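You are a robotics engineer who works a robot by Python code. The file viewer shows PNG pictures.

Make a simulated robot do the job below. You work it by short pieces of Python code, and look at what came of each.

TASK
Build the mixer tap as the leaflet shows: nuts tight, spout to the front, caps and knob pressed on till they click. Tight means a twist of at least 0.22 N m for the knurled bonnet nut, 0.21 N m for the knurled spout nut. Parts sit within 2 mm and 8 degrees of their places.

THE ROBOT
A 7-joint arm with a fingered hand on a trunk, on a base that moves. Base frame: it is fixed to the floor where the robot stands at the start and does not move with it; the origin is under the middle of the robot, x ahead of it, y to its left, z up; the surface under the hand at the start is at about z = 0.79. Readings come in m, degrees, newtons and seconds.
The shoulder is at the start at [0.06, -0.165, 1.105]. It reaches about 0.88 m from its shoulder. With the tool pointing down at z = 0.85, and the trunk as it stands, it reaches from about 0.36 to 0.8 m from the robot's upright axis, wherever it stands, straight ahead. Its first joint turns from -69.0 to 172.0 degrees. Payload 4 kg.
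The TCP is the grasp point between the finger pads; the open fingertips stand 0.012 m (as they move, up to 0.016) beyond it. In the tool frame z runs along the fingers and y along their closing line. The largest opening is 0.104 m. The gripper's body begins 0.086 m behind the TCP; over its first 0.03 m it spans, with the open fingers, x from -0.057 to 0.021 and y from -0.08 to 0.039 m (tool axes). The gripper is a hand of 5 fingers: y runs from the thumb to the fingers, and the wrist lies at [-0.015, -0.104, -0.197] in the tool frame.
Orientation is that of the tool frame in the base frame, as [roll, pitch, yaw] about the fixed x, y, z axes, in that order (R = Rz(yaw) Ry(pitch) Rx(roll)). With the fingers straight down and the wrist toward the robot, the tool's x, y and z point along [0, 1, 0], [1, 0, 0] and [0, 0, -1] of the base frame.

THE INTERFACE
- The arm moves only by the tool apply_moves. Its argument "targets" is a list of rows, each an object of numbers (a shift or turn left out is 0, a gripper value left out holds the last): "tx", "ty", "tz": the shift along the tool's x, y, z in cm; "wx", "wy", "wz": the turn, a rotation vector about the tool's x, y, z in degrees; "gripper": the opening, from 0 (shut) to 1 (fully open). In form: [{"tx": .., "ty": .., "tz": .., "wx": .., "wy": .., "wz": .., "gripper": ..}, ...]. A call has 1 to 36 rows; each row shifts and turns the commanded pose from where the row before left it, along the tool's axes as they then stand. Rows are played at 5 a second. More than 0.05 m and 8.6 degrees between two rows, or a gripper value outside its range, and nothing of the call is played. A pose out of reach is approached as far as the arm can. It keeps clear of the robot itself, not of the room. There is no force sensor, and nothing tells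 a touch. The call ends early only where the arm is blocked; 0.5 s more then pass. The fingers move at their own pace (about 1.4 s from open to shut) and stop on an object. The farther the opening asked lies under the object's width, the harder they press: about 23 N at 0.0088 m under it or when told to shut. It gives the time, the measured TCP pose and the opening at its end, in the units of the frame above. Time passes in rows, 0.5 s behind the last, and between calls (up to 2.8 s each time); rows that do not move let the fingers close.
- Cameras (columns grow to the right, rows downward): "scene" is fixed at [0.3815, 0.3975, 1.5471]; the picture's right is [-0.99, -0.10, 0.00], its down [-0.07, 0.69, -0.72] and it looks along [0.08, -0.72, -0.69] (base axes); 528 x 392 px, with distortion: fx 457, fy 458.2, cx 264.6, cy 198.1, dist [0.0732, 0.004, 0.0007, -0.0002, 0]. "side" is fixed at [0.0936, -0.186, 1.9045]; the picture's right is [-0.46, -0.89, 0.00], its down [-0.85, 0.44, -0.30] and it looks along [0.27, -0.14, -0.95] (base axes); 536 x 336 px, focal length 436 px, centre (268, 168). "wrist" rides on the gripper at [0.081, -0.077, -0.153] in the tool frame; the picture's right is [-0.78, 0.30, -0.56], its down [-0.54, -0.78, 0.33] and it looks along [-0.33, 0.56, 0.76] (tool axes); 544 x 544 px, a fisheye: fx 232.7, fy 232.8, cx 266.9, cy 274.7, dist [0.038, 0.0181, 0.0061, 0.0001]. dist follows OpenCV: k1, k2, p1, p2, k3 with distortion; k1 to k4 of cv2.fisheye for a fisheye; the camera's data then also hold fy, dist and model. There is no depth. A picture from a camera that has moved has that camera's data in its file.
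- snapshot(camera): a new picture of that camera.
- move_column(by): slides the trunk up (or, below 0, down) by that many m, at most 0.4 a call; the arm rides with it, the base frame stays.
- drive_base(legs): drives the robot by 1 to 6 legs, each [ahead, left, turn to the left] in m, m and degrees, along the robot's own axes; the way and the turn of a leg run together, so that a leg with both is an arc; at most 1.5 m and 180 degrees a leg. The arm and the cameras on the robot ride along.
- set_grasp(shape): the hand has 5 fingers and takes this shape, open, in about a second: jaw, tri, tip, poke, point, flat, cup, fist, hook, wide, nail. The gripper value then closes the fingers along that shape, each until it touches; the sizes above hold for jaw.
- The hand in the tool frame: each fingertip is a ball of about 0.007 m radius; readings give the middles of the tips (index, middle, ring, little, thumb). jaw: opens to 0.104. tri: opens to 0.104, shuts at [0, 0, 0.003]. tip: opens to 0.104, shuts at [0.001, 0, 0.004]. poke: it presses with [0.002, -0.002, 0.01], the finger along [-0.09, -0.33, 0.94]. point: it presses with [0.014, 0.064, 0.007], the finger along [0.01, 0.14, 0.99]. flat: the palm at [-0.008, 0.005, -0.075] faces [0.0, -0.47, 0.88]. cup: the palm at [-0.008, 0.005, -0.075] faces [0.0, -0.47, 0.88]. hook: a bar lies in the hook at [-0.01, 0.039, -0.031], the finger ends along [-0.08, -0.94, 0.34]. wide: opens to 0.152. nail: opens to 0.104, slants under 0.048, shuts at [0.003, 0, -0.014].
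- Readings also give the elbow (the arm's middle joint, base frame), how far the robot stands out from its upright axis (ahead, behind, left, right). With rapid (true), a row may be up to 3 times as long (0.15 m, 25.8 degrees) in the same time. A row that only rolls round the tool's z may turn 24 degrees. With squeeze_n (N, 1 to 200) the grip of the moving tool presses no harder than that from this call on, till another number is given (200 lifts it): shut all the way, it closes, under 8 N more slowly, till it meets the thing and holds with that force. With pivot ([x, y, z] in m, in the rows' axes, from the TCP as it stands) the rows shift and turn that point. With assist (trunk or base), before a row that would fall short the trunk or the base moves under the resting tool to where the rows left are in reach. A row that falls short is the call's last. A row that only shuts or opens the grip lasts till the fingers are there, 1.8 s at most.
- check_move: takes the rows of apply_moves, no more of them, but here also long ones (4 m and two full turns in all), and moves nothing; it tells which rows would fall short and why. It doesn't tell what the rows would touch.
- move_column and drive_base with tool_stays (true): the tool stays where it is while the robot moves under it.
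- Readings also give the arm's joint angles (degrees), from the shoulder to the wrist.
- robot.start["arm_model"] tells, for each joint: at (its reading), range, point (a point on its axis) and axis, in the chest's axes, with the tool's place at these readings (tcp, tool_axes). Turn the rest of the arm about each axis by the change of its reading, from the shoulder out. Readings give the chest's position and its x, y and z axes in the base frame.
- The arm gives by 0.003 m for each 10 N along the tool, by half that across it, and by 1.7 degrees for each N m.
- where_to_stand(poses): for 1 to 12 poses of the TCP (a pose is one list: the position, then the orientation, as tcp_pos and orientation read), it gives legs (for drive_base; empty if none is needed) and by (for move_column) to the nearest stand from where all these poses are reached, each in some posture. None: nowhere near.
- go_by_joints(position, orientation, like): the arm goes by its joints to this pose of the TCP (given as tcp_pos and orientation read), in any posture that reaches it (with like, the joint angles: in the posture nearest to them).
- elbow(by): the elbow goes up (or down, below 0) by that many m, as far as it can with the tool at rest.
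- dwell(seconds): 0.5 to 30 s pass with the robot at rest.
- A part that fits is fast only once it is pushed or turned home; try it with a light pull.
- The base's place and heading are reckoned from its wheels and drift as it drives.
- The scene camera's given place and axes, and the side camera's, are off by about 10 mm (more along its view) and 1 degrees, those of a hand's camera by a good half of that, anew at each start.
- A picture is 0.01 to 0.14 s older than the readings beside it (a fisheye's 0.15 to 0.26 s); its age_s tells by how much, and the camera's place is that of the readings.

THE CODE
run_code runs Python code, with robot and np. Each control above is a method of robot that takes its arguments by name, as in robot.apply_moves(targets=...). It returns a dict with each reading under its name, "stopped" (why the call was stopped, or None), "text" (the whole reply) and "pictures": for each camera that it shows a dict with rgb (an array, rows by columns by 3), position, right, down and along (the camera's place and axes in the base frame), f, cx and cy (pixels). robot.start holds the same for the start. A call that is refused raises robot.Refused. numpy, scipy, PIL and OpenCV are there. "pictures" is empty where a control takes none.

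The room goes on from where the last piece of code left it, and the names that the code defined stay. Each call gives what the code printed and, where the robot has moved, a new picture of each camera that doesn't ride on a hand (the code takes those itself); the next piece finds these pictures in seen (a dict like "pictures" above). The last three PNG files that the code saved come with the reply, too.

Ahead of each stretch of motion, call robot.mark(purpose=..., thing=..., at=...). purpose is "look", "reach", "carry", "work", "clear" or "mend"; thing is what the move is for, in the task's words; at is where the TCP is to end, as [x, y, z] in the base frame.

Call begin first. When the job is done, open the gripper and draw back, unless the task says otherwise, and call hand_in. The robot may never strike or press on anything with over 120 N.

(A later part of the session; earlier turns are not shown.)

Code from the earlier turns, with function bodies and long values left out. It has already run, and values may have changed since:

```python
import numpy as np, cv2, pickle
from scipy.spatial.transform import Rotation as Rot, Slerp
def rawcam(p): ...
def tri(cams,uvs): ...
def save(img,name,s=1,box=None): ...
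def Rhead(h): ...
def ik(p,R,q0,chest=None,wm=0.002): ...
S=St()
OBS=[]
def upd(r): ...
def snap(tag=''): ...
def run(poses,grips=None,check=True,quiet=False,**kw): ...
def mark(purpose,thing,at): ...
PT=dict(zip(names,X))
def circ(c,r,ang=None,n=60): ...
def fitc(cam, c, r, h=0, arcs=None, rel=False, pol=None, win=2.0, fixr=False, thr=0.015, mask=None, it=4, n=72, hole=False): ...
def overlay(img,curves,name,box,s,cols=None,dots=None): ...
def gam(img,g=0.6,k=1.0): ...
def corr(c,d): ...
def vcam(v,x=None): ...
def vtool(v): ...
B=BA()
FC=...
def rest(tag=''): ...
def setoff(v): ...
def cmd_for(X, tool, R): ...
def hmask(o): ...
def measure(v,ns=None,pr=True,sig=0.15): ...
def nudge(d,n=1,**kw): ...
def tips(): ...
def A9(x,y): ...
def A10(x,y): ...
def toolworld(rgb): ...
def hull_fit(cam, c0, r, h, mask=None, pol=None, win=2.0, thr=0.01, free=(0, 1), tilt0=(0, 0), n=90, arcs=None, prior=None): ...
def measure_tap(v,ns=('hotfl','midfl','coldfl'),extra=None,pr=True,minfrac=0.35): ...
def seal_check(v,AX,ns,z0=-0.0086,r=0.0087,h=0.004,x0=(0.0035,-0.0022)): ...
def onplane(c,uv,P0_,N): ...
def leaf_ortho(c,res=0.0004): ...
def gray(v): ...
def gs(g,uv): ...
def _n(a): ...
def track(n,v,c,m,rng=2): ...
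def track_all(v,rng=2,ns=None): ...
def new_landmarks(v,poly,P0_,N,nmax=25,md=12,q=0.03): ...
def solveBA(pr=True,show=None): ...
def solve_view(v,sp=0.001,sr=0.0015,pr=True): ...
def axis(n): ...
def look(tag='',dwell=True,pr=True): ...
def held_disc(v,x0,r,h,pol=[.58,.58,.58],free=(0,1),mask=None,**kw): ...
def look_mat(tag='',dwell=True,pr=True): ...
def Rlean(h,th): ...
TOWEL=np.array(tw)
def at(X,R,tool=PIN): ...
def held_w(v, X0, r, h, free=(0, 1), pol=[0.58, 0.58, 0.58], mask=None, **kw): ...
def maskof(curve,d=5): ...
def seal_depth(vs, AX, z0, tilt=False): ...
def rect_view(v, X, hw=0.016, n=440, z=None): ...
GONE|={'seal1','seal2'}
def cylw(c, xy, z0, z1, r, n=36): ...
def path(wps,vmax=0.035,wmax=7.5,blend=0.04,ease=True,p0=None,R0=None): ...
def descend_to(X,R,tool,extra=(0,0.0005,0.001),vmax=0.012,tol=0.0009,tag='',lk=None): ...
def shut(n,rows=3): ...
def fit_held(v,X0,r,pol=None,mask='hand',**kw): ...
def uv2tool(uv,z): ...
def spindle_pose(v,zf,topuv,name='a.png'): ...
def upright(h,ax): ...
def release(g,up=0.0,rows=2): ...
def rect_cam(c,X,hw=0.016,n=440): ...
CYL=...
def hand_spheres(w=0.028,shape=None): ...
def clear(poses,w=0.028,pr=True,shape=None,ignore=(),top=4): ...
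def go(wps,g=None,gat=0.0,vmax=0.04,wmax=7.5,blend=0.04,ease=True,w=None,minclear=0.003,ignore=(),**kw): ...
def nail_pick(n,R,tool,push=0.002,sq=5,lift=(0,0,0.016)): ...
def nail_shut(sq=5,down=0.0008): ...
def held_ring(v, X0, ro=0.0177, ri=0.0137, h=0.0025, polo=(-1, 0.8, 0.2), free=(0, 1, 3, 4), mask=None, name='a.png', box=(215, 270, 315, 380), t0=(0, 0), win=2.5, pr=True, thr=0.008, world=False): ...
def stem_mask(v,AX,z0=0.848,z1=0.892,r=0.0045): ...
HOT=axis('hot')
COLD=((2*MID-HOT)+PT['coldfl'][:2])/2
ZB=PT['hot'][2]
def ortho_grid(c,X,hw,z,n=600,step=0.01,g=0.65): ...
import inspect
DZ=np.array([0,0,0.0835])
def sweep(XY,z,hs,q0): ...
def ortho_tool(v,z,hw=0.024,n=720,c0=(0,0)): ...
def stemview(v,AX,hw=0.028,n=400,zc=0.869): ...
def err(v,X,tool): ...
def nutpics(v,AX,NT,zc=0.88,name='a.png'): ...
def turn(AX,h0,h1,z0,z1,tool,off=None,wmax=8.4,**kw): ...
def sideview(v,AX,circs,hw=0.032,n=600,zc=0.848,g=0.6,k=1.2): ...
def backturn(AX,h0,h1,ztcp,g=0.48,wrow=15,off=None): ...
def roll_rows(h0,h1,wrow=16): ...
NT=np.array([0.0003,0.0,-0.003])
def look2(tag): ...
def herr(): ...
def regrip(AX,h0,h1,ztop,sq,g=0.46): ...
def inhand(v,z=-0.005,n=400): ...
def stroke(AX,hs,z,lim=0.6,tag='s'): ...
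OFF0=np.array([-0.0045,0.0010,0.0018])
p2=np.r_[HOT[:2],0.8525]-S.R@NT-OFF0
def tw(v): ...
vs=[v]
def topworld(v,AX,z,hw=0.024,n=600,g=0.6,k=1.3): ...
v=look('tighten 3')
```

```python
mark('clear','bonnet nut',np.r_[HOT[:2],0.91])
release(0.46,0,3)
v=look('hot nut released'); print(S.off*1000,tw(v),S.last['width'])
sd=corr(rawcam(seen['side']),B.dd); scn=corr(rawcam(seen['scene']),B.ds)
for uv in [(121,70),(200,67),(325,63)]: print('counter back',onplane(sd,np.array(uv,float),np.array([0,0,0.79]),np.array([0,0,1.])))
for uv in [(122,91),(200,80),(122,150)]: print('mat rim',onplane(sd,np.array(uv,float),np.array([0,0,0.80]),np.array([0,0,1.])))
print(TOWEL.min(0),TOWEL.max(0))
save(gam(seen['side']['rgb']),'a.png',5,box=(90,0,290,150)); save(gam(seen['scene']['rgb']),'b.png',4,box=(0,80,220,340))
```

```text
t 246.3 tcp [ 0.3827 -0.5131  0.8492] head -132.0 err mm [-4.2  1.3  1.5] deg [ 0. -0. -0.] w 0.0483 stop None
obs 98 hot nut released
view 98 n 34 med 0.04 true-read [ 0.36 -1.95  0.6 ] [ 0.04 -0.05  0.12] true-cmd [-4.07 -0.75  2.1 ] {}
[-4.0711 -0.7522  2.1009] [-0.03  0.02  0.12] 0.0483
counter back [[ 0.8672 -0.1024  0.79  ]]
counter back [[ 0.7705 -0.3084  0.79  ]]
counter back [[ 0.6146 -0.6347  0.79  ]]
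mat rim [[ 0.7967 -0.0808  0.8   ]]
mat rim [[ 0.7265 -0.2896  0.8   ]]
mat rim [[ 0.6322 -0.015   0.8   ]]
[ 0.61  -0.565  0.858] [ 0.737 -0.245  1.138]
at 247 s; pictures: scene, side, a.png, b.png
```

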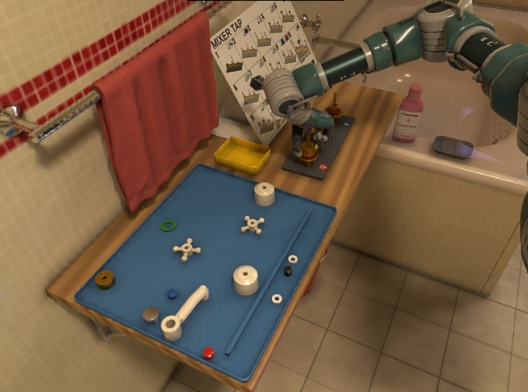

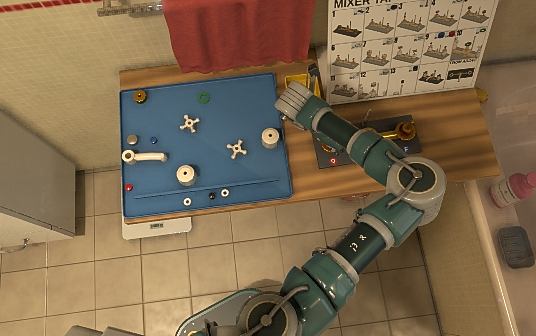

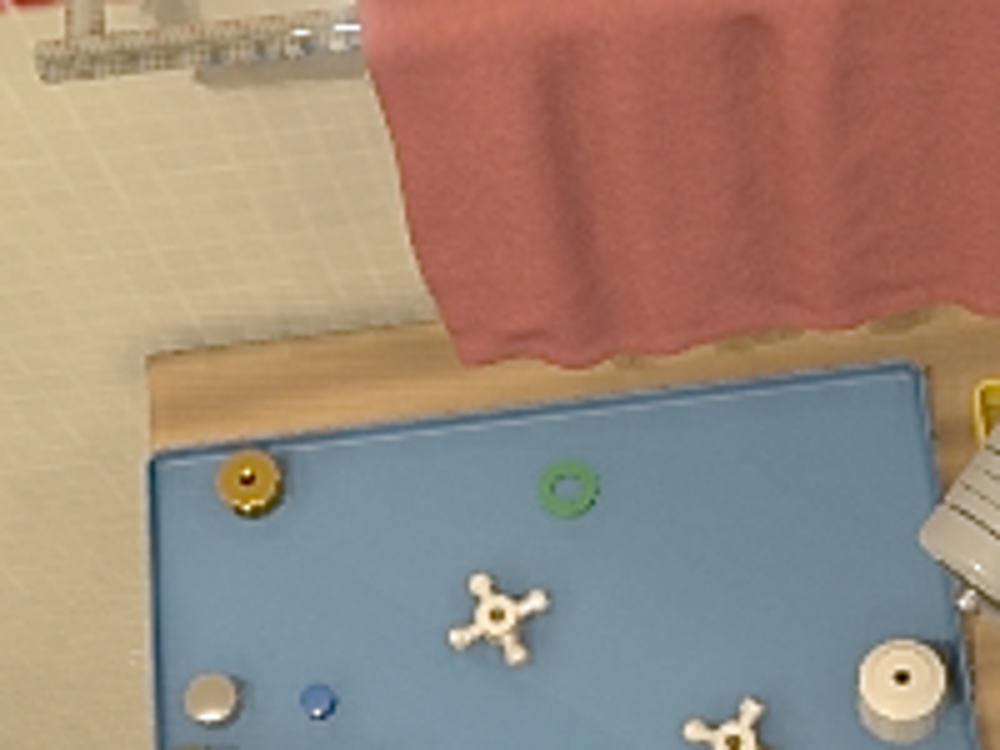

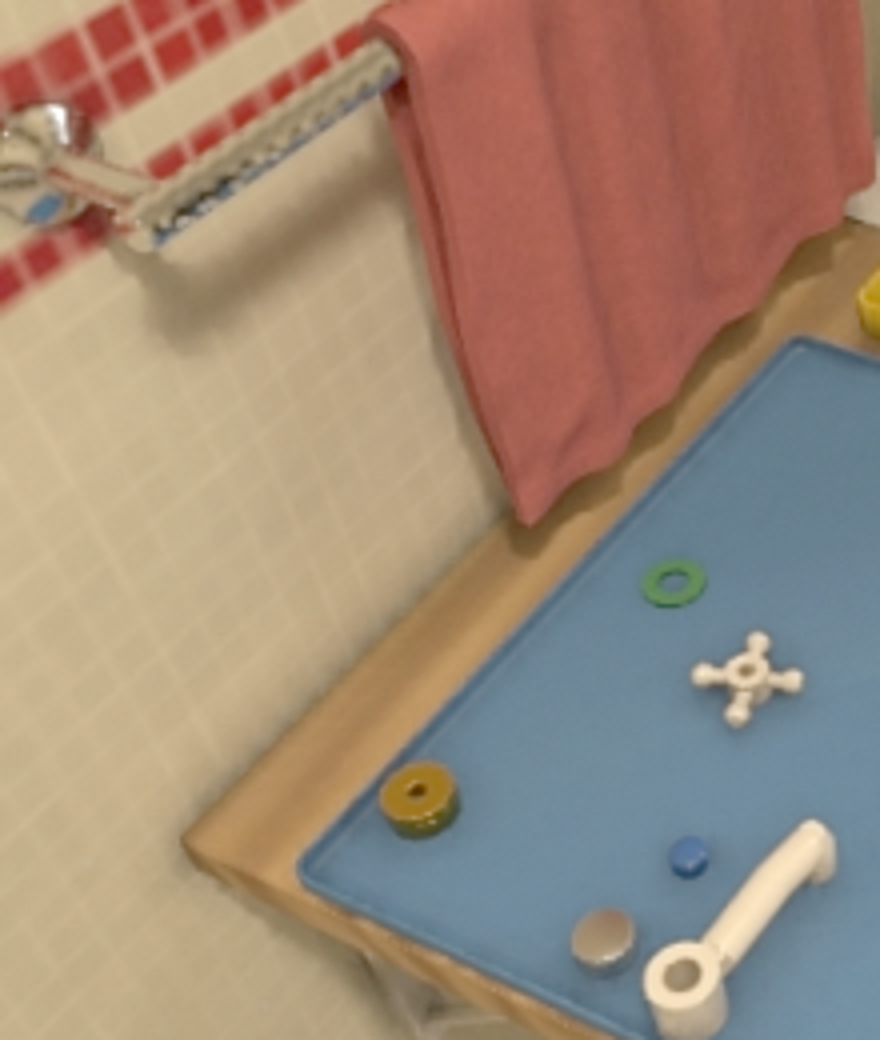

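```python
N=np.array([0,0,1.])
print('rail end',tri([scn,sd],[np.array([35,138.]),np.array([98,12.5])]))
print('rail at towel',tri([scn,sd],[np.array([98,95.]),np.array([162,5.5])]))
for uv in [(124,222),(300,201),(497,176)]: print('counter front',onplane(sd,np.array(uv,float),np.array([0,0,0.79]),N))
for uv in [(122,240),(190,232),(355,198),(500,215),(515,300),(460,190)]: print('floor',uv,onplane(sd,np.array(uv,float),np.array([0,0,0.0]),N),onplane(sd,np.array(uv,float),np.array([0,0,0.55]),N))
for uv in [(378,160),(350,262),(500,290),(318,270)]: print('scene floor',uv,onplane(scn,np.array(uv,float),np.array([0,0,0.0]),N))
print(robot.start['stands out'] if 'stands out' in robot.start else robot.start.keys())
ims=[ortho_grid(c,PT['nutA'],0.06,0.8025) for c in (scn,sd)]
save(np.hstack(ims),'a.png')
import dis
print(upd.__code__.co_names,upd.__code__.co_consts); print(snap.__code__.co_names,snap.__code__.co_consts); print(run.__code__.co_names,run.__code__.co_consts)
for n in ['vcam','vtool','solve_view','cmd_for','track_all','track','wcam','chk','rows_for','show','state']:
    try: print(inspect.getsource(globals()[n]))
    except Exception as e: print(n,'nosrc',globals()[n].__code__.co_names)
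```

```text
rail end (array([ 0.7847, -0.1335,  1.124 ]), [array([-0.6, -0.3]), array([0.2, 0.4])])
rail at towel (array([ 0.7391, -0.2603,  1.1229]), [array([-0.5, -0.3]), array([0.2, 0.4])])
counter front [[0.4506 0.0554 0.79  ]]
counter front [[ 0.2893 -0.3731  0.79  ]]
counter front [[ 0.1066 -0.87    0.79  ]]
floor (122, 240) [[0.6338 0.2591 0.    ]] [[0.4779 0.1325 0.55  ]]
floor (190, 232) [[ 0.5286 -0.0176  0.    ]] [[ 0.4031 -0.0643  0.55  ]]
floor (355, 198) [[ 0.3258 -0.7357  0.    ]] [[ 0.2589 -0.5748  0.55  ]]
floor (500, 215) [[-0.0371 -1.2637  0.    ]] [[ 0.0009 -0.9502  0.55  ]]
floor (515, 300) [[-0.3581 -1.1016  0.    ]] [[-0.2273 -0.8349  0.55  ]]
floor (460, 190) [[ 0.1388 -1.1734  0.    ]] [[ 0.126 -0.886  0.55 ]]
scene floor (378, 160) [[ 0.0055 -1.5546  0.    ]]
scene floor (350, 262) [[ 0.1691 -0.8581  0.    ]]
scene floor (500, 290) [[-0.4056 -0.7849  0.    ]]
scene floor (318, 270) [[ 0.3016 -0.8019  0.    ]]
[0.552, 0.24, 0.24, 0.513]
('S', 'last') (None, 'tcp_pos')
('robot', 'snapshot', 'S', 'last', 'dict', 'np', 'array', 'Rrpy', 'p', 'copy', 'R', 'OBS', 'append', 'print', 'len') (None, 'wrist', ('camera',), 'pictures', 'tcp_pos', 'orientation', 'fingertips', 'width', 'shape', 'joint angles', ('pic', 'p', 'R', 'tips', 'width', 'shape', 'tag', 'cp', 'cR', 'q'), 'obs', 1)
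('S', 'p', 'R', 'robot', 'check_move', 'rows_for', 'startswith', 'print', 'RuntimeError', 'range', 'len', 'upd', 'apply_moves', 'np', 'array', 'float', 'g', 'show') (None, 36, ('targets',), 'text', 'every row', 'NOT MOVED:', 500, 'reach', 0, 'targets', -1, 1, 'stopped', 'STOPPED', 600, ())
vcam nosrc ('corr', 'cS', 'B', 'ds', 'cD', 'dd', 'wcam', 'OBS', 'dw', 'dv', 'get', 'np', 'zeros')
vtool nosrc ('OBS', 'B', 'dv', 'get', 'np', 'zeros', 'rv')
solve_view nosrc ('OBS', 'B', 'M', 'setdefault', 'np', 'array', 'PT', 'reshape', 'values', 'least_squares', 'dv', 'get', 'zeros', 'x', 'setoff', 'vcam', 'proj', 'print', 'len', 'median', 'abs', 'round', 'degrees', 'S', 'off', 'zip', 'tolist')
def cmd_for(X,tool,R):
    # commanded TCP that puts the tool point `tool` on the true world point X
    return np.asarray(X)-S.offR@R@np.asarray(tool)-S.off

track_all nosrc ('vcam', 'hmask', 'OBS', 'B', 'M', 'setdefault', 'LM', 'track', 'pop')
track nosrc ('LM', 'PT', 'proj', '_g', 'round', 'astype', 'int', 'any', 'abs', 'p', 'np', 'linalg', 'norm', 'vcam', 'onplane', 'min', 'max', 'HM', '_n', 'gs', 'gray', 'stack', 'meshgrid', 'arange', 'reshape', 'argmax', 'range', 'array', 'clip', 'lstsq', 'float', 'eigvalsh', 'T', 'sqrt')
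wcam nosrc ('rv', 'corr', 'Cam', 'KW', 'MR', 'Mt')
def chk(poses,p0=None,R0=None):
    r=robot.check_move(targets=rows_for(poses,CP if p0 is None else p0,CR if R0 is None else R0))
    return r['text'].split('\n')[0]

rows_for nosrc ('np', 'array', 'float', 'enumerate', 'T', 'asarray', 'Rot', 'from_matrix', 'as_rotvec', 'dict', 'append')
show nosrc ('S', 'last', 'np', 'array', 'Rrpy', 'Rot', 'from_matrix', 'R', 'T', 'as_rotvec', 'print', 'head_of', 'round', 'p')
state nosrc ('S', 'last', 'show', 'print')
at 247 s; pictures: a.png
```

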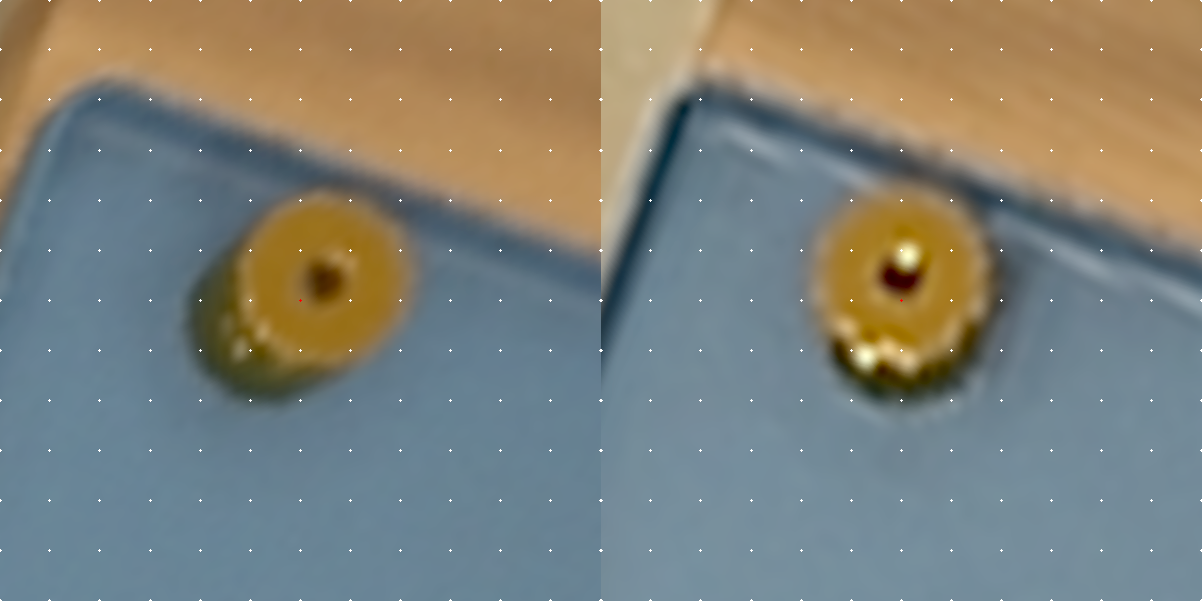

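```python
print({k:(np.round(v[0],3),v[1]) for k,v in hand_spheres(0.04,'tri').items()})
q0=np.array([78.7,66.6,-112.3,117.5,-129.4,96.3,-27.9])
def tryp(X,h,sh,q0=q0):
    best=None
    for qq in (q0,[60,88,-66,100,-130,85,-59],[20,70,-60,60,-130,60,-59]):
        q,e=ik(np.asarray(X)-DZ-np.r_[sh,0],Rhead(h),np.array(qq,float))
        if best is None or e<best[1]-1e-4: best=(q,e)
    return best
for sh in ([0.10,-0.07],[0.12,-0.08]):
    print(sh)
    for nm,X,h in [('nutA',[0.7556,-0.1183,0.81],-88),('wash2',[0.399,-0.208,0.79],-110),('wash1',[0.423,-0.111,0.79],-110),('red',[0.528,0.009,0.8],-90),('shr2',[0.476,-0.382,0.82],-90),('hot',[0.383,-0.514,0.92],-105),('mid',[0.352,-0.609,0.87],-50),('mid',[0.352,-0.609,0.87],-290),('cold',[0.322,-0.704,0.85],-60),('cold',[0.322,-0.704,0.85],-250),('cold',[0.322,-0.704,0.85],-310)]:
        q,e=tryp(X,h,sh); print(nm,h,np.round(q),'%.3f'%e)
poses=[[0.7556,-0.1183,0.81,180,0,2],[0.322,-0.704,0.85,180,0,-160],[0.322,-0.704,0.85,180,0,-110],[0.399,-0.208,0.79,180,0,-20]]
print(robot.where_to_stand(poses=poses)['text'])
```

```text
{'k1': (array([ 0.01 ,  0.033, -0.078]), 0.013), 'k2': (array([-0.02 ,  0.033, -0.078]), 0.013), 'k3': (array([-0.046,  0.03 , -0.078]), 0.012), 'thb': (array([ 0.003, -0.045, -0.07 ]), 0.018), 'body': (array([-0.005, -0.06 , -0.12 ]), 0.032), 'cam': (array([ 0.081, -0.075, -0.153]), 0.028), 'wrist': (array([-0.015, -0.104, -0.197]), 0.058), 'palm': (array([-0.01 ,  0.002, -0.09 ]), 0.015), 'tip0': (array([0.008, 0.027, 0.003]), 0.0072), 'DIP0': (array([ 0.008,  0.031, -0.012]), 0.008), 'PIP0': (array([ 0.008,  0.039, -0.035]), 0.009), 'tip1': (array([-0.009,  0.027,  0.003]), 0.0072), 'DIP1': (array([-0.009,  0.031, -0.012]), 0.008), 'PIP1': (array([-0.009,  0.039, -0.035]), 0.009), 'tipT': (array([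 0.   , -0.027,  0.002]), 0.008), 'IP': (array([ 0.   , -0.036, -0.02 ]), 0.0105), 'r': (array([-0.026,  0.   , -0.038]), 0.008), 'r2': (array([-0.026,  0.028, -0.04 ]), 0.009), 'l': (array([-0.043,  0.   , -0.05 ]), 0.008), 'l2': (array([-0.046,  0.022, -0.048]), 0.009)}
[0.1, -0.07]
nutA -88 [  78.   -5. -109.   33. -111.   94.  -49.] 0.000
wash2 -110 [  85.   27. -126.  122.  -98.   93.   29.] 0.000
wash1 -110 [  86.   10. -123.  109.  -87.   92.   30.] 0.000
red -90 [  85.   -8. -118.   80.  -91.   99.   -0.] 0.000
shr2 -90 [  81.   64. -114.  123. -128.  100.  -23.] 0.000
hot -105 [  -9.  118.  -25.  133. -112.   79.  -26.] 0.000
mid -50 [  63.  121. -101.  124. -146.   41.  -92.] 0.000
mid -290 [ -32.  122.  -51.   83. -157.  -65. -156.] 0.000
cold -60 [  58.  119. -102.  108. -141.   32.  -90.] 0.000
cold -250 [ 23.  89. -56.  49. -53.  99.  23.] 0.000
cold -310 [ -34.  110.  -55.   62. -149.  -72. -146.] 0.000
[0.12, -0.08]
nutA -88 [  80.   -2. -111.   43. -108.   95.  -43.] 0.000
wash2 -110 [  84.   25. -127.  124.  -97.   92.   33.] 0.000
wash1 -110 [  85.    8. -123.  111.  -86.   91.   33.] 0.000
red -90 [  84.  -10. -118.   82.  -90.   99.    3.] 0.000
shr2 -90 [  80.   64. -115.  127. -128.  101.  -19.] 0.000
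hot -105 [  -5.  118.  -29.  137. -113.   79.  -24.] 0.000
mid -50 [  66.  125. -105.  127. -148.   41.  -93.] 0.000
mid -290 [ -29.  122.  -56.   87. -157.  -63. -159.] 0.000
cold -60 [  63.  122. -106.  111. -143.   32.  -92.] 0.000
cold -250 [-10.  97. -39.  56. -38.  91.  18.] 0.000
cold -310 [ -30.  111.  -62.   67. -148.  -71. -150.] 0.000
legs: [[0.3, -0.15, 0.0]]
by: 0.0
at 247 s; pictures: scene, side
```

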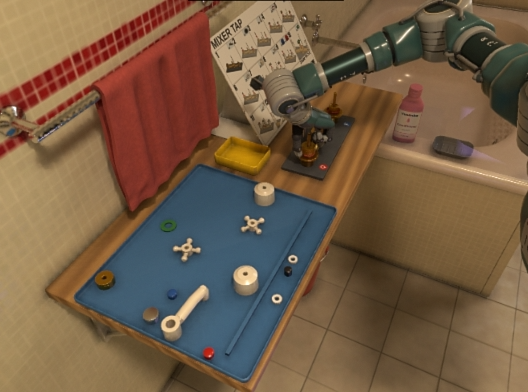

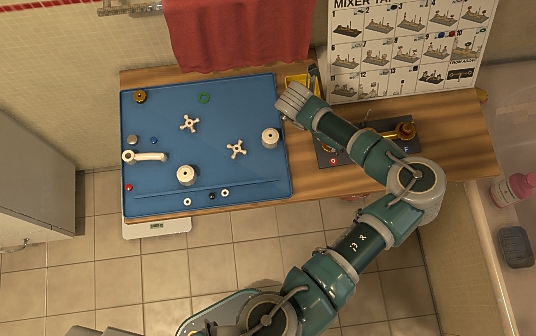

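```python
CYL['hotnut']=(HOT[0],HOT[1],0.0175,0.8545)
mark('reach','bonnet nut',[0.7556,-0.1183,0.81])
p0=S.p.copy()
go([(p0+[0,0,0.056],Rhead(-120),0.03),(np.array([0.45,-0.36,0.915]),Rhead(-100)),(np.array([0.627,-0.052,0.872]),Rhead(-88))],vmax=0.045,ignore=('hotsp','hotfl','hotnut'),g=0.42,gat=0.5,blend=0.02)
before=dict(S.last); bp,bR=S.p.copy(),S.R.copy()
r=robot.drive_base(legs=[[0.115,-0.065,0]]); print(r['text']); print(before['text'])
```

```text
t 250.4 tcp [ 0.6199 -0.0492  0.875 ] head -88.1 err mm [-7.1  2.8  3. ] deg [ 0.2   0.11 -0.1 ] w 0.0439 stop None
t: 252.2
tcp_pos: [0.7328, -0.1145, 0.8746]
orientation: [-179.7, 0.0, 2.0]
width: 0.0439
shape: tri
fingertips: [[0.0086, 0.0289, 0.0029], [-0.0092, 0.03, 0.0041], [-0.0244, -0.0076, -0.0556], [-0.036, -0.0078, -0.0618], [-0.0001, -0.03, 0.0026]]
joint angles: [89.1, 5.4, -110.6, 60.0, -102.7, 101.0, -37.1]
elbow: [0.5105, -0.2396, 1.1738]
trunk travel left (down, up): [-0.679, 0.231]
robot x, y, heading: [0.1128, -0.0673, -0.1]
stands out: [0.655, 0.24, 0.24, 0.258]
chest position: [0.1168, -0.0667, 1.1837]
chest axes: [[1.0, 0.0009, -0.0037], [-0.0009, 1.0, 0.0013], [0.0037, -0.0013, 1.0]]
t: 250.4
tcp_pos: [0.6199, -0.0492, 0.875]
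orientation: [-179.8, 0.1, 1.9]
width: 0.0439
shape: tri
fingertips: [[0.0086, 0.0289, 0.0029], [-0.0092, 0.03, 0.0041], [-0.0244, -0.0076, -0.0556], [-0.036, -0.0078, -0.0618], [-0.0001, -0.03, 0.0026]]
joint angles: [89.1, 5.2, -110.6, 59.9, -102.7, 101.1, -37.2]
elbow: [0.3966, -0.1771, 1.1726]
joints allow a turn about the tool's z of: [40.0, -120.0]
trunk travel left (down, up): [-0.679, 0.231]
robot x, y, heading: [-0.005, 0.0013, 0.3]
stands out: [0.655, 0.24, 0.24, 0.257]
chest position: [0.0039, -0.0016, 1.1846]
chest axes: [[1.0, -0.0001, -0.0035], [0.0001, 1.0, 0.001], [0.0035, -0.001, 1.0]]
at 252 s; pictures: scene, side
```

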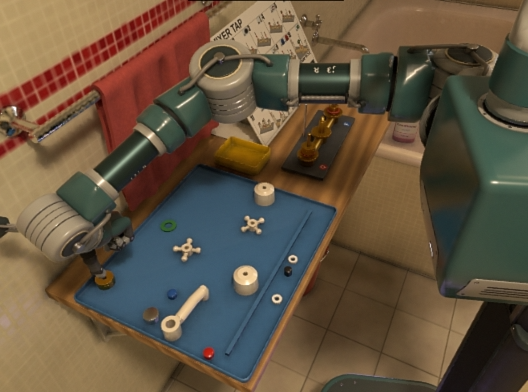

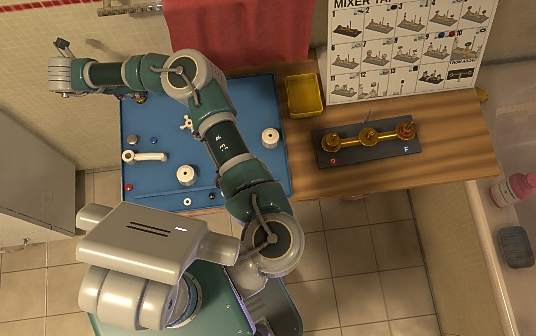

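```python
S.TR=np.eye(3); S.Tt=np.zeros(3)
_upd0=upd; _snap0=snap
def upd(r):
    if 'tcp_pos' in r and 'raw_pos' not in r:
        r['raw_pos']=list(r['tcp_pos']); r['raw_ori']=list(r['orientation'])
        r['tcp_pos']=(S.TR@np.array(r['tcp_pos'])+S.Tt).tolist()
        r['orientation']=Rot.from_matrix(S.TR@Rot.from_euler('xyz',r['orientation'],degrees=True).as_matrix()).as_euler('xyz',degrees=True).tolist()
    return _upd0(r)
def snap(tag=''):
    o=_snap0(tag); o=OBS[-1]
    o['p']=np.array(S.last['tcp_pos']); o['R']=Rot.from_euler('xyz',S.last['orientation'],degrees=True).as_matrix(); return o
upd(r)
S.p=bp+np.array([0.1129,-0.0652,0]); S.R=Rot.from_euler('z',-0.05,degrees=True).as_matrix()@bR
o=rest('after drive'); v=len(OBS)-1; print(o['p'],S.last['tcp_pos'],S.p)
c=vcam(v); cur=[circ(PT[n],FC[n][0] if n in FC else 0.009) for n in ['nutA','green','cross1','cross2','shroud1','shroud2','blue','red','snut','spout','wash1','wash2','hotfl','midfl','coldfl']]
overlay(gam(c.rgb),[c.proj(x) for x in cur],'a.png',(0,0,544,544),2)
```

```text
obs 99 after drive
[ 0.7326 -0.1142  0.8749] [0.7326, -0.1142, 0.8749] [ 0.7399 -0.1172  0.872 ]
at 253 s; pictures: scene, side, a.png
```

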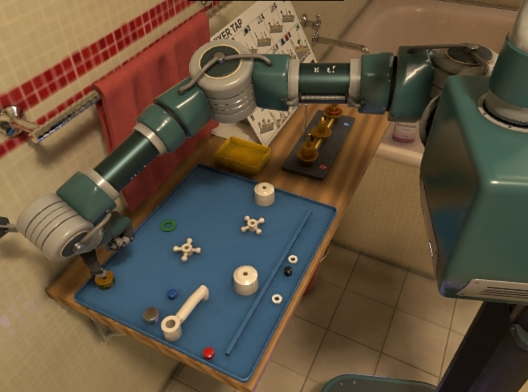

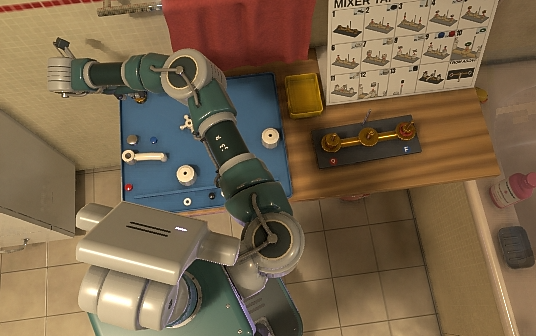

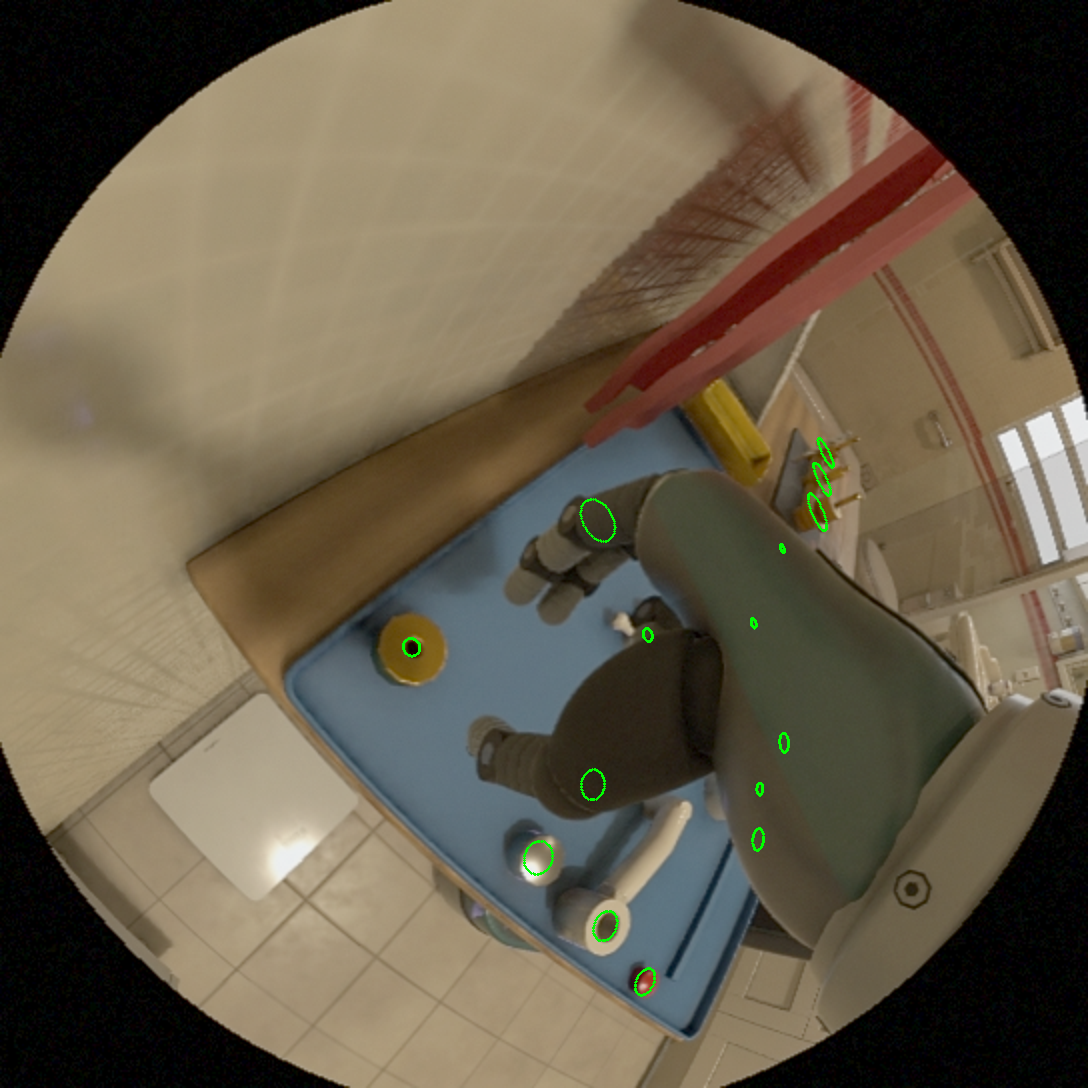

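```python
v=99
measure(v,['nutA','spout']); 
c=vcam(v)
f=fitc(c,np.r_[PT['nutA'][:2],0.8103],0.0168,fixr=False,win=3,pol=[-0.6,-0.3,0.75]); print(f['c'],f['r'],f['rms'],f['frac'])
f2=fitc(c,np.r_[PT['nutA'][:2],0.8103],0.0045,fixr=False,win=2); print(f2['c'],f2['r'],f2['rms'],f2['frac'])
im=ortho_grid(c,PT['nutA'],0.04,0.8103); im2=ortho_grid(c,PT['nutA'],0.04,0.8025)
save(np.hstack([im,im2]),'a.png')
```

```text
99 measured {'nutA': [1.2, 0.5], 'spout': [1.0, 0.4]}
[ 0.7547 -0.1181  0.8103] 0.017067490974857782 0.20630045433061794 0.9861111111111112
[ 0.7545 -0.1182  0.8103] 0.004422668632889031 0.15079075611494114 0.9444444444444444
at 253 s; pictures: a.png
```

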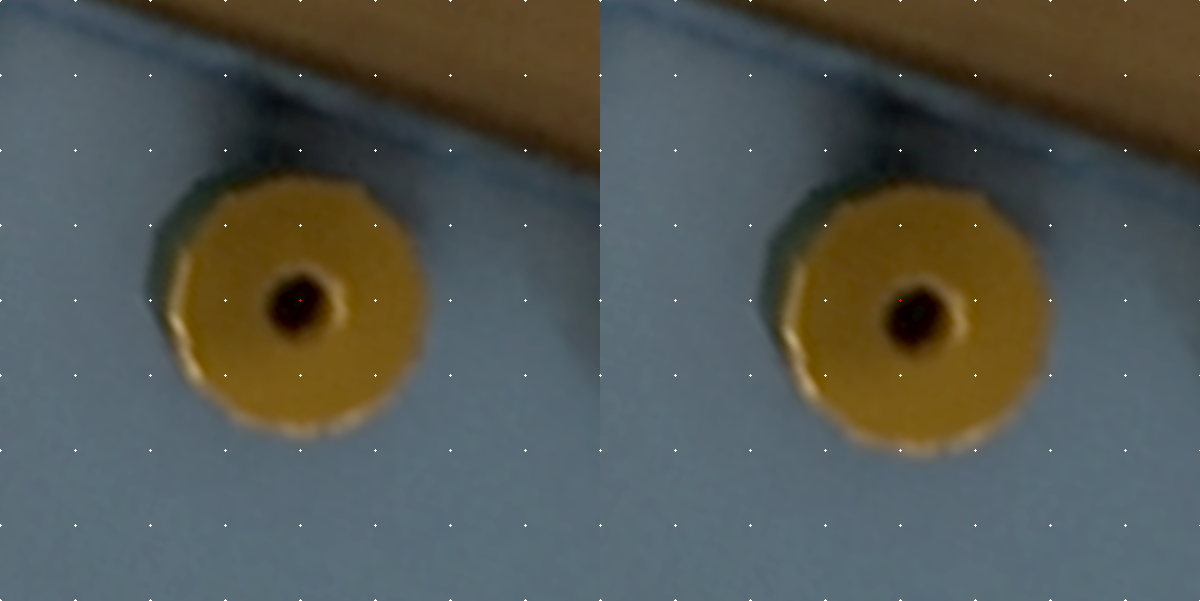

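```python
PT['nutA']=np.array([0.7546,-0.1181,0.8103]); B.M[99]={}
setoff(99); print(S.off*1000)
R=Rhead(-88); NT=np.array([0.0003,0.0,-0.003])
go([(at(PT['nutA']+[0,0,0.026],R,NT),R,0.025),(at(PT['nutA']+[0,0,0.015],R,NT),R,0.012)],ignore=('nutA',),blend=0.015)
def nutlook(tag,X):
    o=rest(tag); v=len(OBS)-1; c=vcam(v)
    f=fitc(c,X,0.0045,fixr=True,win=3); p,Rv=vtool(v); t=Rv.T@(f['c']-p); print('nut by reading',f['c'],'in tool',t*1000,f['rms'],f['frac']); return v,t,Rv
v,t,Rv=nutlook('above nutA',PT['nutA'])
save(gam(vcam(v).rgb),'w.png',4,box=(170,230,370,430))
```

```text
[-7.3  3.   2.9]
t 254.7 tcp [ 0.7546 -0.1168  0.8218] head -88.0 err mm [-7.   4.3  2.4] deg [ 0.2   0.01 -0.  ] w 0.0439 stop None
obs 100 above nutA
nut by reading [ 0.7538 -0.1168  0.8103] in tool [-0.8789 -0.0023 11.5002] 0.19540422817986014 0.875
at 255 s; pictures: scene, side, w.png
```

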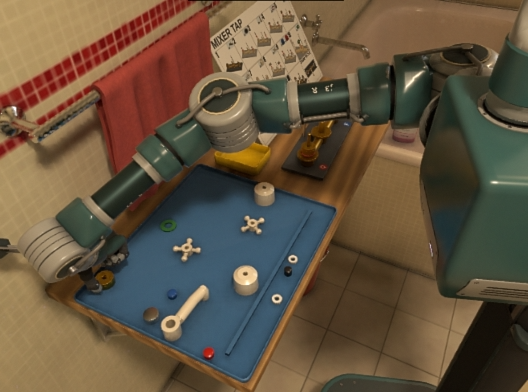

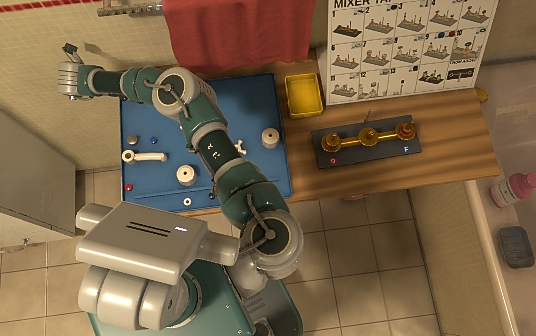

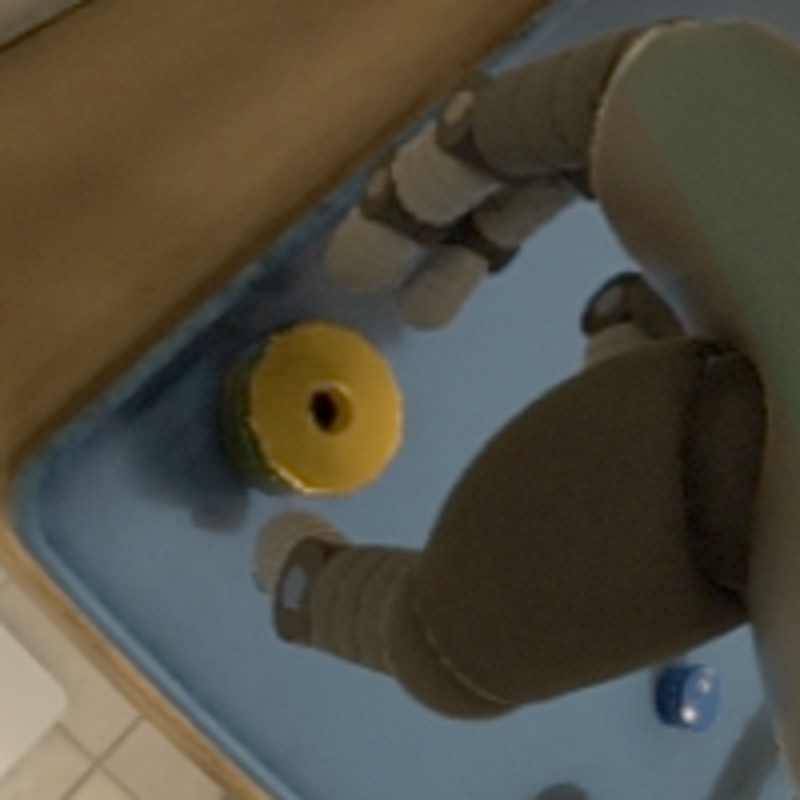

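```python
c=vcam(v); f=fitc(c,PT['nutA'],0.017,fixr=True,win=3,pol=[-0.6,-0.3,0.75],arcs=None); p,Rv=vtool(v); t2=Rv.T@(f['c']-p); print(t2*1000,f['rms'],f['frac'])
t=(t+t2)/2
d=Rv@(t-np.array([0.0006,0.0,-0.003])); print(d*1000)
go([(S.p+d*[1,1,0.5],R,0.01),(S.p+d,R,0.008)],ignore=('nutA',),g=0.39)
run([(S.p,S.R)]*3,[0.0,None,None],check=False,squeeze_n=12)
GONE.add('nutA')
o=rest('nutA gripped'); v=len(OBS)-1; print(o['tips'][[0,1,4]]*1000,S.last['width'])
im,f=ortho_tool(v,-0.003,n=600); im=np.ascontiguousarray(gam(im,0.6,1.3))
for r_ in (0.0047,0.0167):
    for q_ in f(circ(NT,r_,n=36)): cv2.circle(im,tuple(np.round(q_).astype(int)),1,(0,255,255),-1)
save(im,'a.png')
```

```text
[ 0.0609  0.249  11.4989] 0.2374321268516704 0.9583333333333334
[ -1.0067  -0.0826 -14.5   ]
t 256.3 tcp [ 0.7545 -0.1171  0.8074] head -88.0 err mm [-6.1  4.1  2.5] deg [ 0.2   0.01 -0.  ] w 0.0409 stop None
t 258.0 tcp [ 0.7543 -0.1169  0.8071] head -88.0 err mm [-6.3  4.3  2.2] deg [ 0.2   0.01 -0.  ] w 0.0297 stop None
obs 101 nutA gripped
[[  8.7  21.7   3.4]
 [ -8.   20.8   3.3]
 [  0.3 -21.4   2.8]] 0.0293
at 259 s; pictures: scene, side, a.png
```

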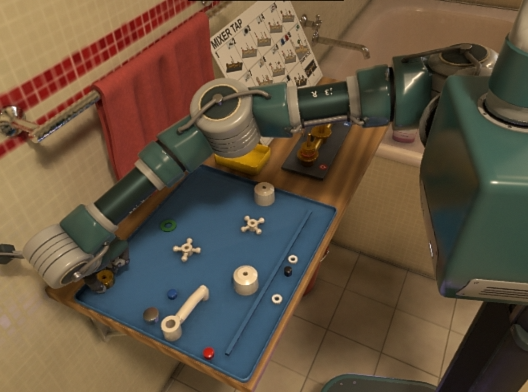

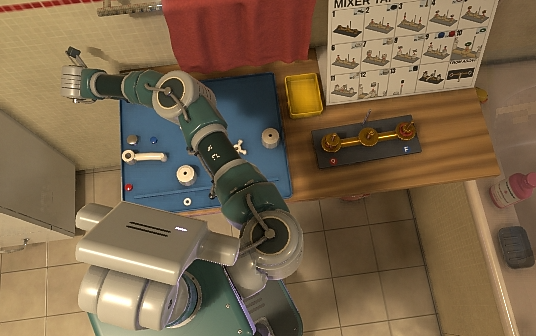

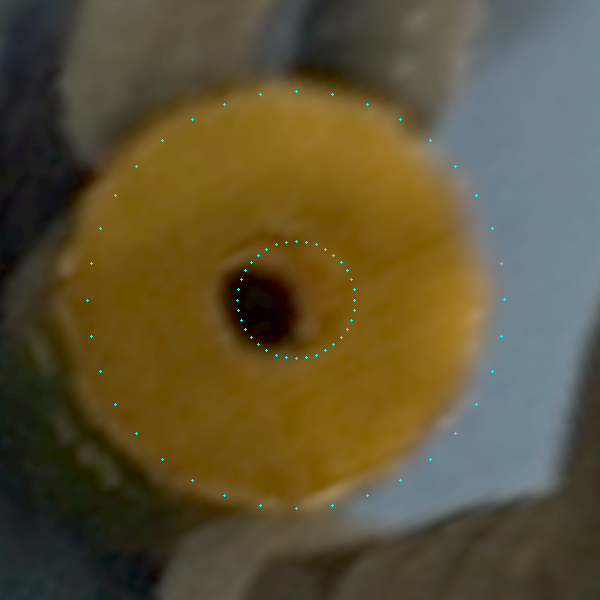

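```python
NT=np.array([0.0015,0.0006,-0.003]); R=Rhead(-62)
mark('carry','bonnet nut',np.r_[COLD[:2],0.853])
tgt=np.r_[COLD[:2],0.9165]-R@NT-np.array([-0.004,0.002,0.002])
p0=S.p.copy()
go([(p0+[-0.005,0,0.035],S.R,0.025),(np.array([0.60,-0.22,0.89]),Rhead(-86)),(np.array([0.39,-0.49,0.928]),Rhead(-76)),(tgt+[0.004,0.015,0.004],R),(tgt,R,0.015)],vmax=0.045)
o=rest('nutA hover cold'); v=len(OBS)-1
k=track_all(v,4); solve_view(v,sp=0.004,sr=0.01,pr=False); k=track_all(v,1); solve_view(v,sp=0.004,sr=0.01); print(S.last['joint angles'])
_=measure_tap(v)
nutpics(v,COLD,NT); save(gam(vcam(v).rgb),'w2.png',2)
```

```text
NOT MOVED: would fall short: row 14 (row 14: joint 4 at its end (1 is at the shoulder); short by 0.031 m and 1.0 degrees; another posture of the arm reaches the last pose; with assist the robot looks for a place from which the rows are in reach)
fingertips at the last pose, as now bent (base frame): [[0.334, -0.718, 0.908], [0.319, -0.726, 0.909], [0.291, -0.71, 0.977], [0.281, -0.716, 0.983], [0.306, -0.684, 0.909]]
Traceback (most recent call last):
  File "code132", line 6, in <module>
    go([(p0+[-0.005,0,0.035],S.R,0.025),(np.array([0.60,-0.22,0.89]),Rhead(-86)),(np.array([0.39,-0.49,0.928]),Rhead(-76)),(tgt+[0.004,0.015,0.004],R),(tgt,R,0.015)],vmax=0.045)
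    ~~^^^^^^^^^^^^^^^^^^^^^^^^^^^^^^^^^^^^^^^^^^^^^^^^^^^^^^^^^^^^^^^^^^^^^^^^^^^^^^^^^^^^^^^^^^^^^^^^^^^^^^^^^^^^^^^^^^^^^^^^^^^^^^^^^^^^^^^^^^^^^^^^^^^^^^^^^^^^^^^^^^^^^^^^^^^
  File "code73", line 45, in go
    return run(ps,gs,**kw)
RuntimeError: reach
at 259 s; pictures: scene, side
```

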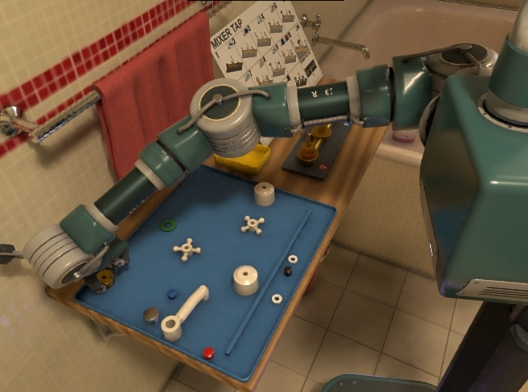

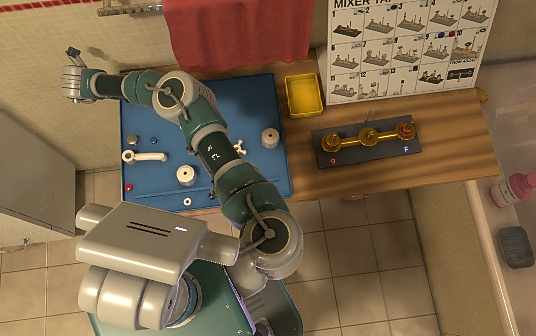

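```python
go([(p0+[-0.005,0,0.035],S.R,0.025),(np.array([0.59,-0.24,0.885]),Rhead(-92)),(np.array([0.425,-0.52,0.926]),Rhead(-100)),(tgt+[0.008,0.022,0.006],Rhead(-70)),(tgt,R,0.015)],vmax=0.045)
o=rest('nutA hover cold'); v=len(OBS)-1
k=track_all(v,4); solve_view(v,sp=0.004,sr=0.01,pr=False); k=track_all(v,1); solve_view(v,sp=0.004,sr=0.01); print(S.last['joint angles'])
_=measure_tap(v)
nutpics(v,COLD,NT); save(gam(vcam(v).rgb),'w2.png',2)
```

```text
t 263.9 tcp [ 0.3173 -0.7023  0.9114] head -61.8 err mm [-7.   4.  -0.1] deg [-0.14  0.04  0.2 ] w 0.0266 stop None
obs 102 nutA hover cold
view 102 n 74 med 0.06 true-read [ 2.91 -0.69 -0.31] [0.12 0.16 0.12] true-cmd [-4.48  3.64 -0.31] {}
[98.0, 132.6, -104.9, 112.8, -127.4, 58.6, -127.0]
midfl [-0.08  0.43] 0.96
coldfl [-0.3   0.49] 0.72
at 264 s; pictures: scene, side, a.png, w2.png
```

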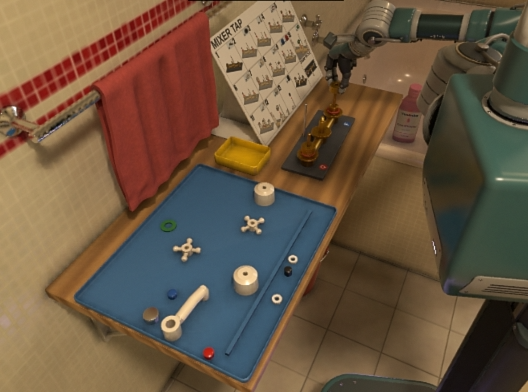

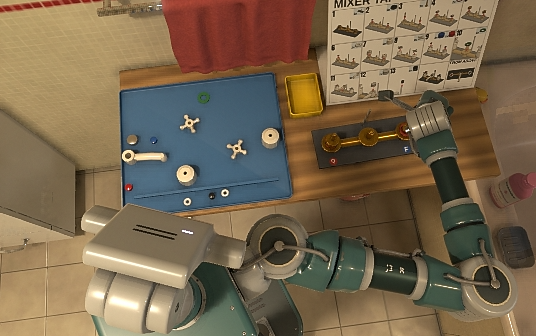

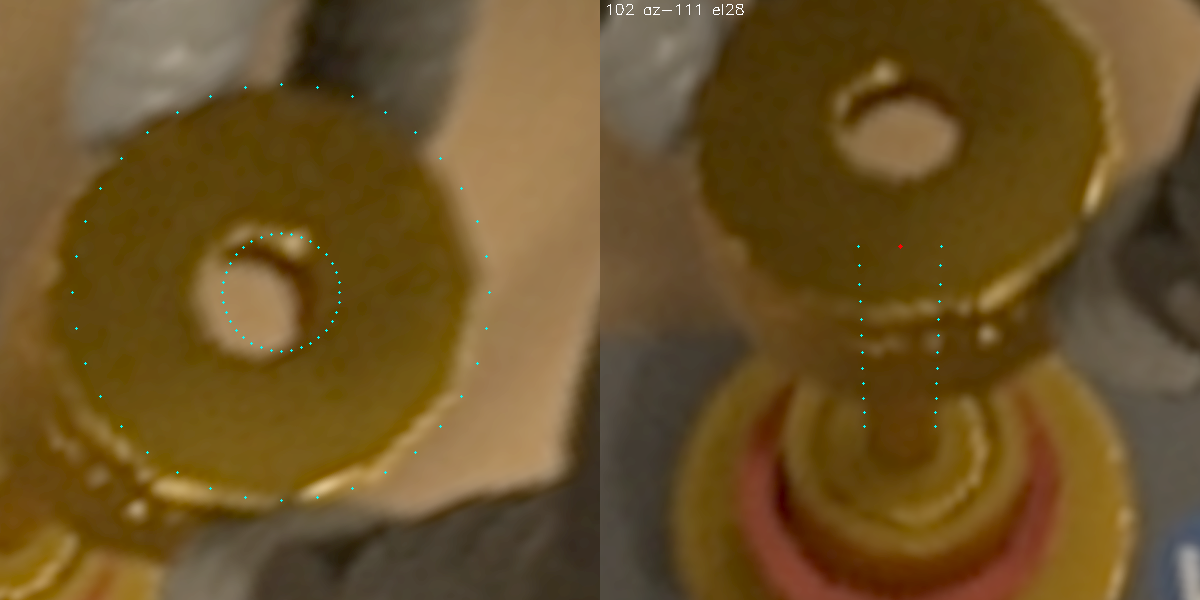

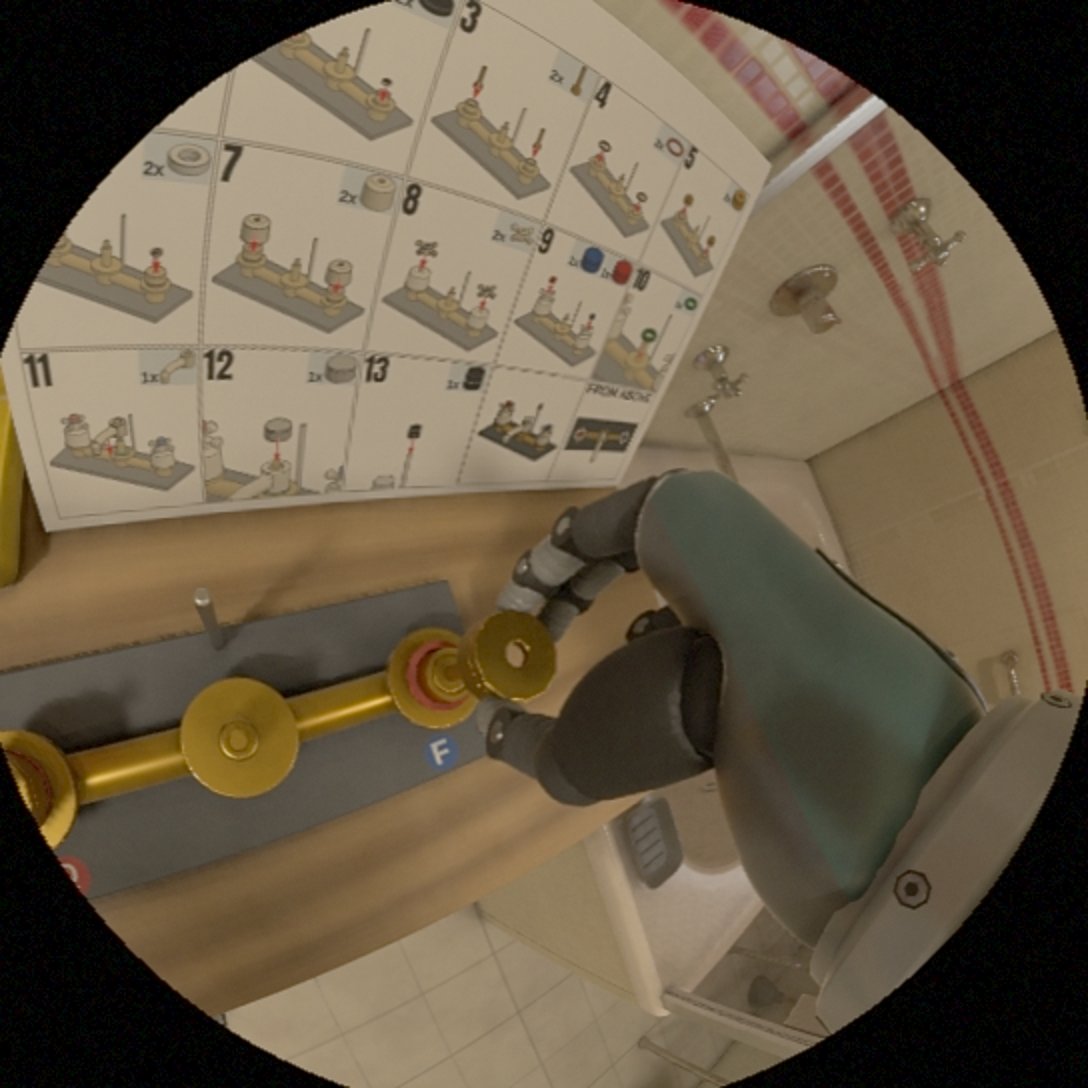

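```python
S.TR=Rot.from_euler('z',0.13,degrees=True).as_matrix(); pc=np.array([0.3173,-0.7023,0.9114]); S.Tt=pc+np.array([0.0026,-0.0008,0])-S.TR@pc
T=lambda p: S.TR@np.asarray(p)+S.Tt
print(T([0.7546,-0.1181,0.81]))
rr={k:x for k,x in S.last.items()}; rr['tcp_pos']=rr.pop('raw_pos'); rr['orientation']=rr.pop('raw_ori'); upd(rr)
S.p=T(S.p); S.R=S.TR@S.R
o=OBS[v]; o['p']=T(o['p']); o['R']=S.TR@o['R']; o['cp']=S.p.copy(); o['cR']=S.R.copy(); B.dv[v]=np.zeros(6)
track_all(v,3); solve_view(v,pr=False); track_all(v,1); solve_view(v); print(tw(v))
_=measure_tap(v)
f=fitc(vcam(v),np.r_[COLD[:2],ZB],0.0096,fixr=True,mask=stem_mask(v,COLD)|hmask(o),pol=[0.8,0.6,0]); print(f['c'],f['frac'],COLD)
vs=[52,53,54,71,72,76]
ims=[stemview(i,COLD,n=400) for i in vs]
save(np.vstack([np.hstack(ims[i:i+3]) for i in range(0,len(ims),3)]),'a.png')
```

```text
[ 0.7559 -0.1179  0.81  ]
view 102 n 76 med 0.06 true-read [ 0.32  0.1  -0.41] [ 0.11  0.13 -0.01] true-cmd [-7.08  4.41 -0.41] {'midfl': [0.1, -0.4], 'coldfl': [0.3, -0.4]}
[ 0.43 -0.04 -0.01]
midfl [-0.07  0.36] 0.96
coldfl [-0.33  0.45] 0.72
[ 0.322  -0.7029  0.849 ] 0.4444444444444444 [ 0.3219 -0.7042]
at 264 s; pictures: a.png
```

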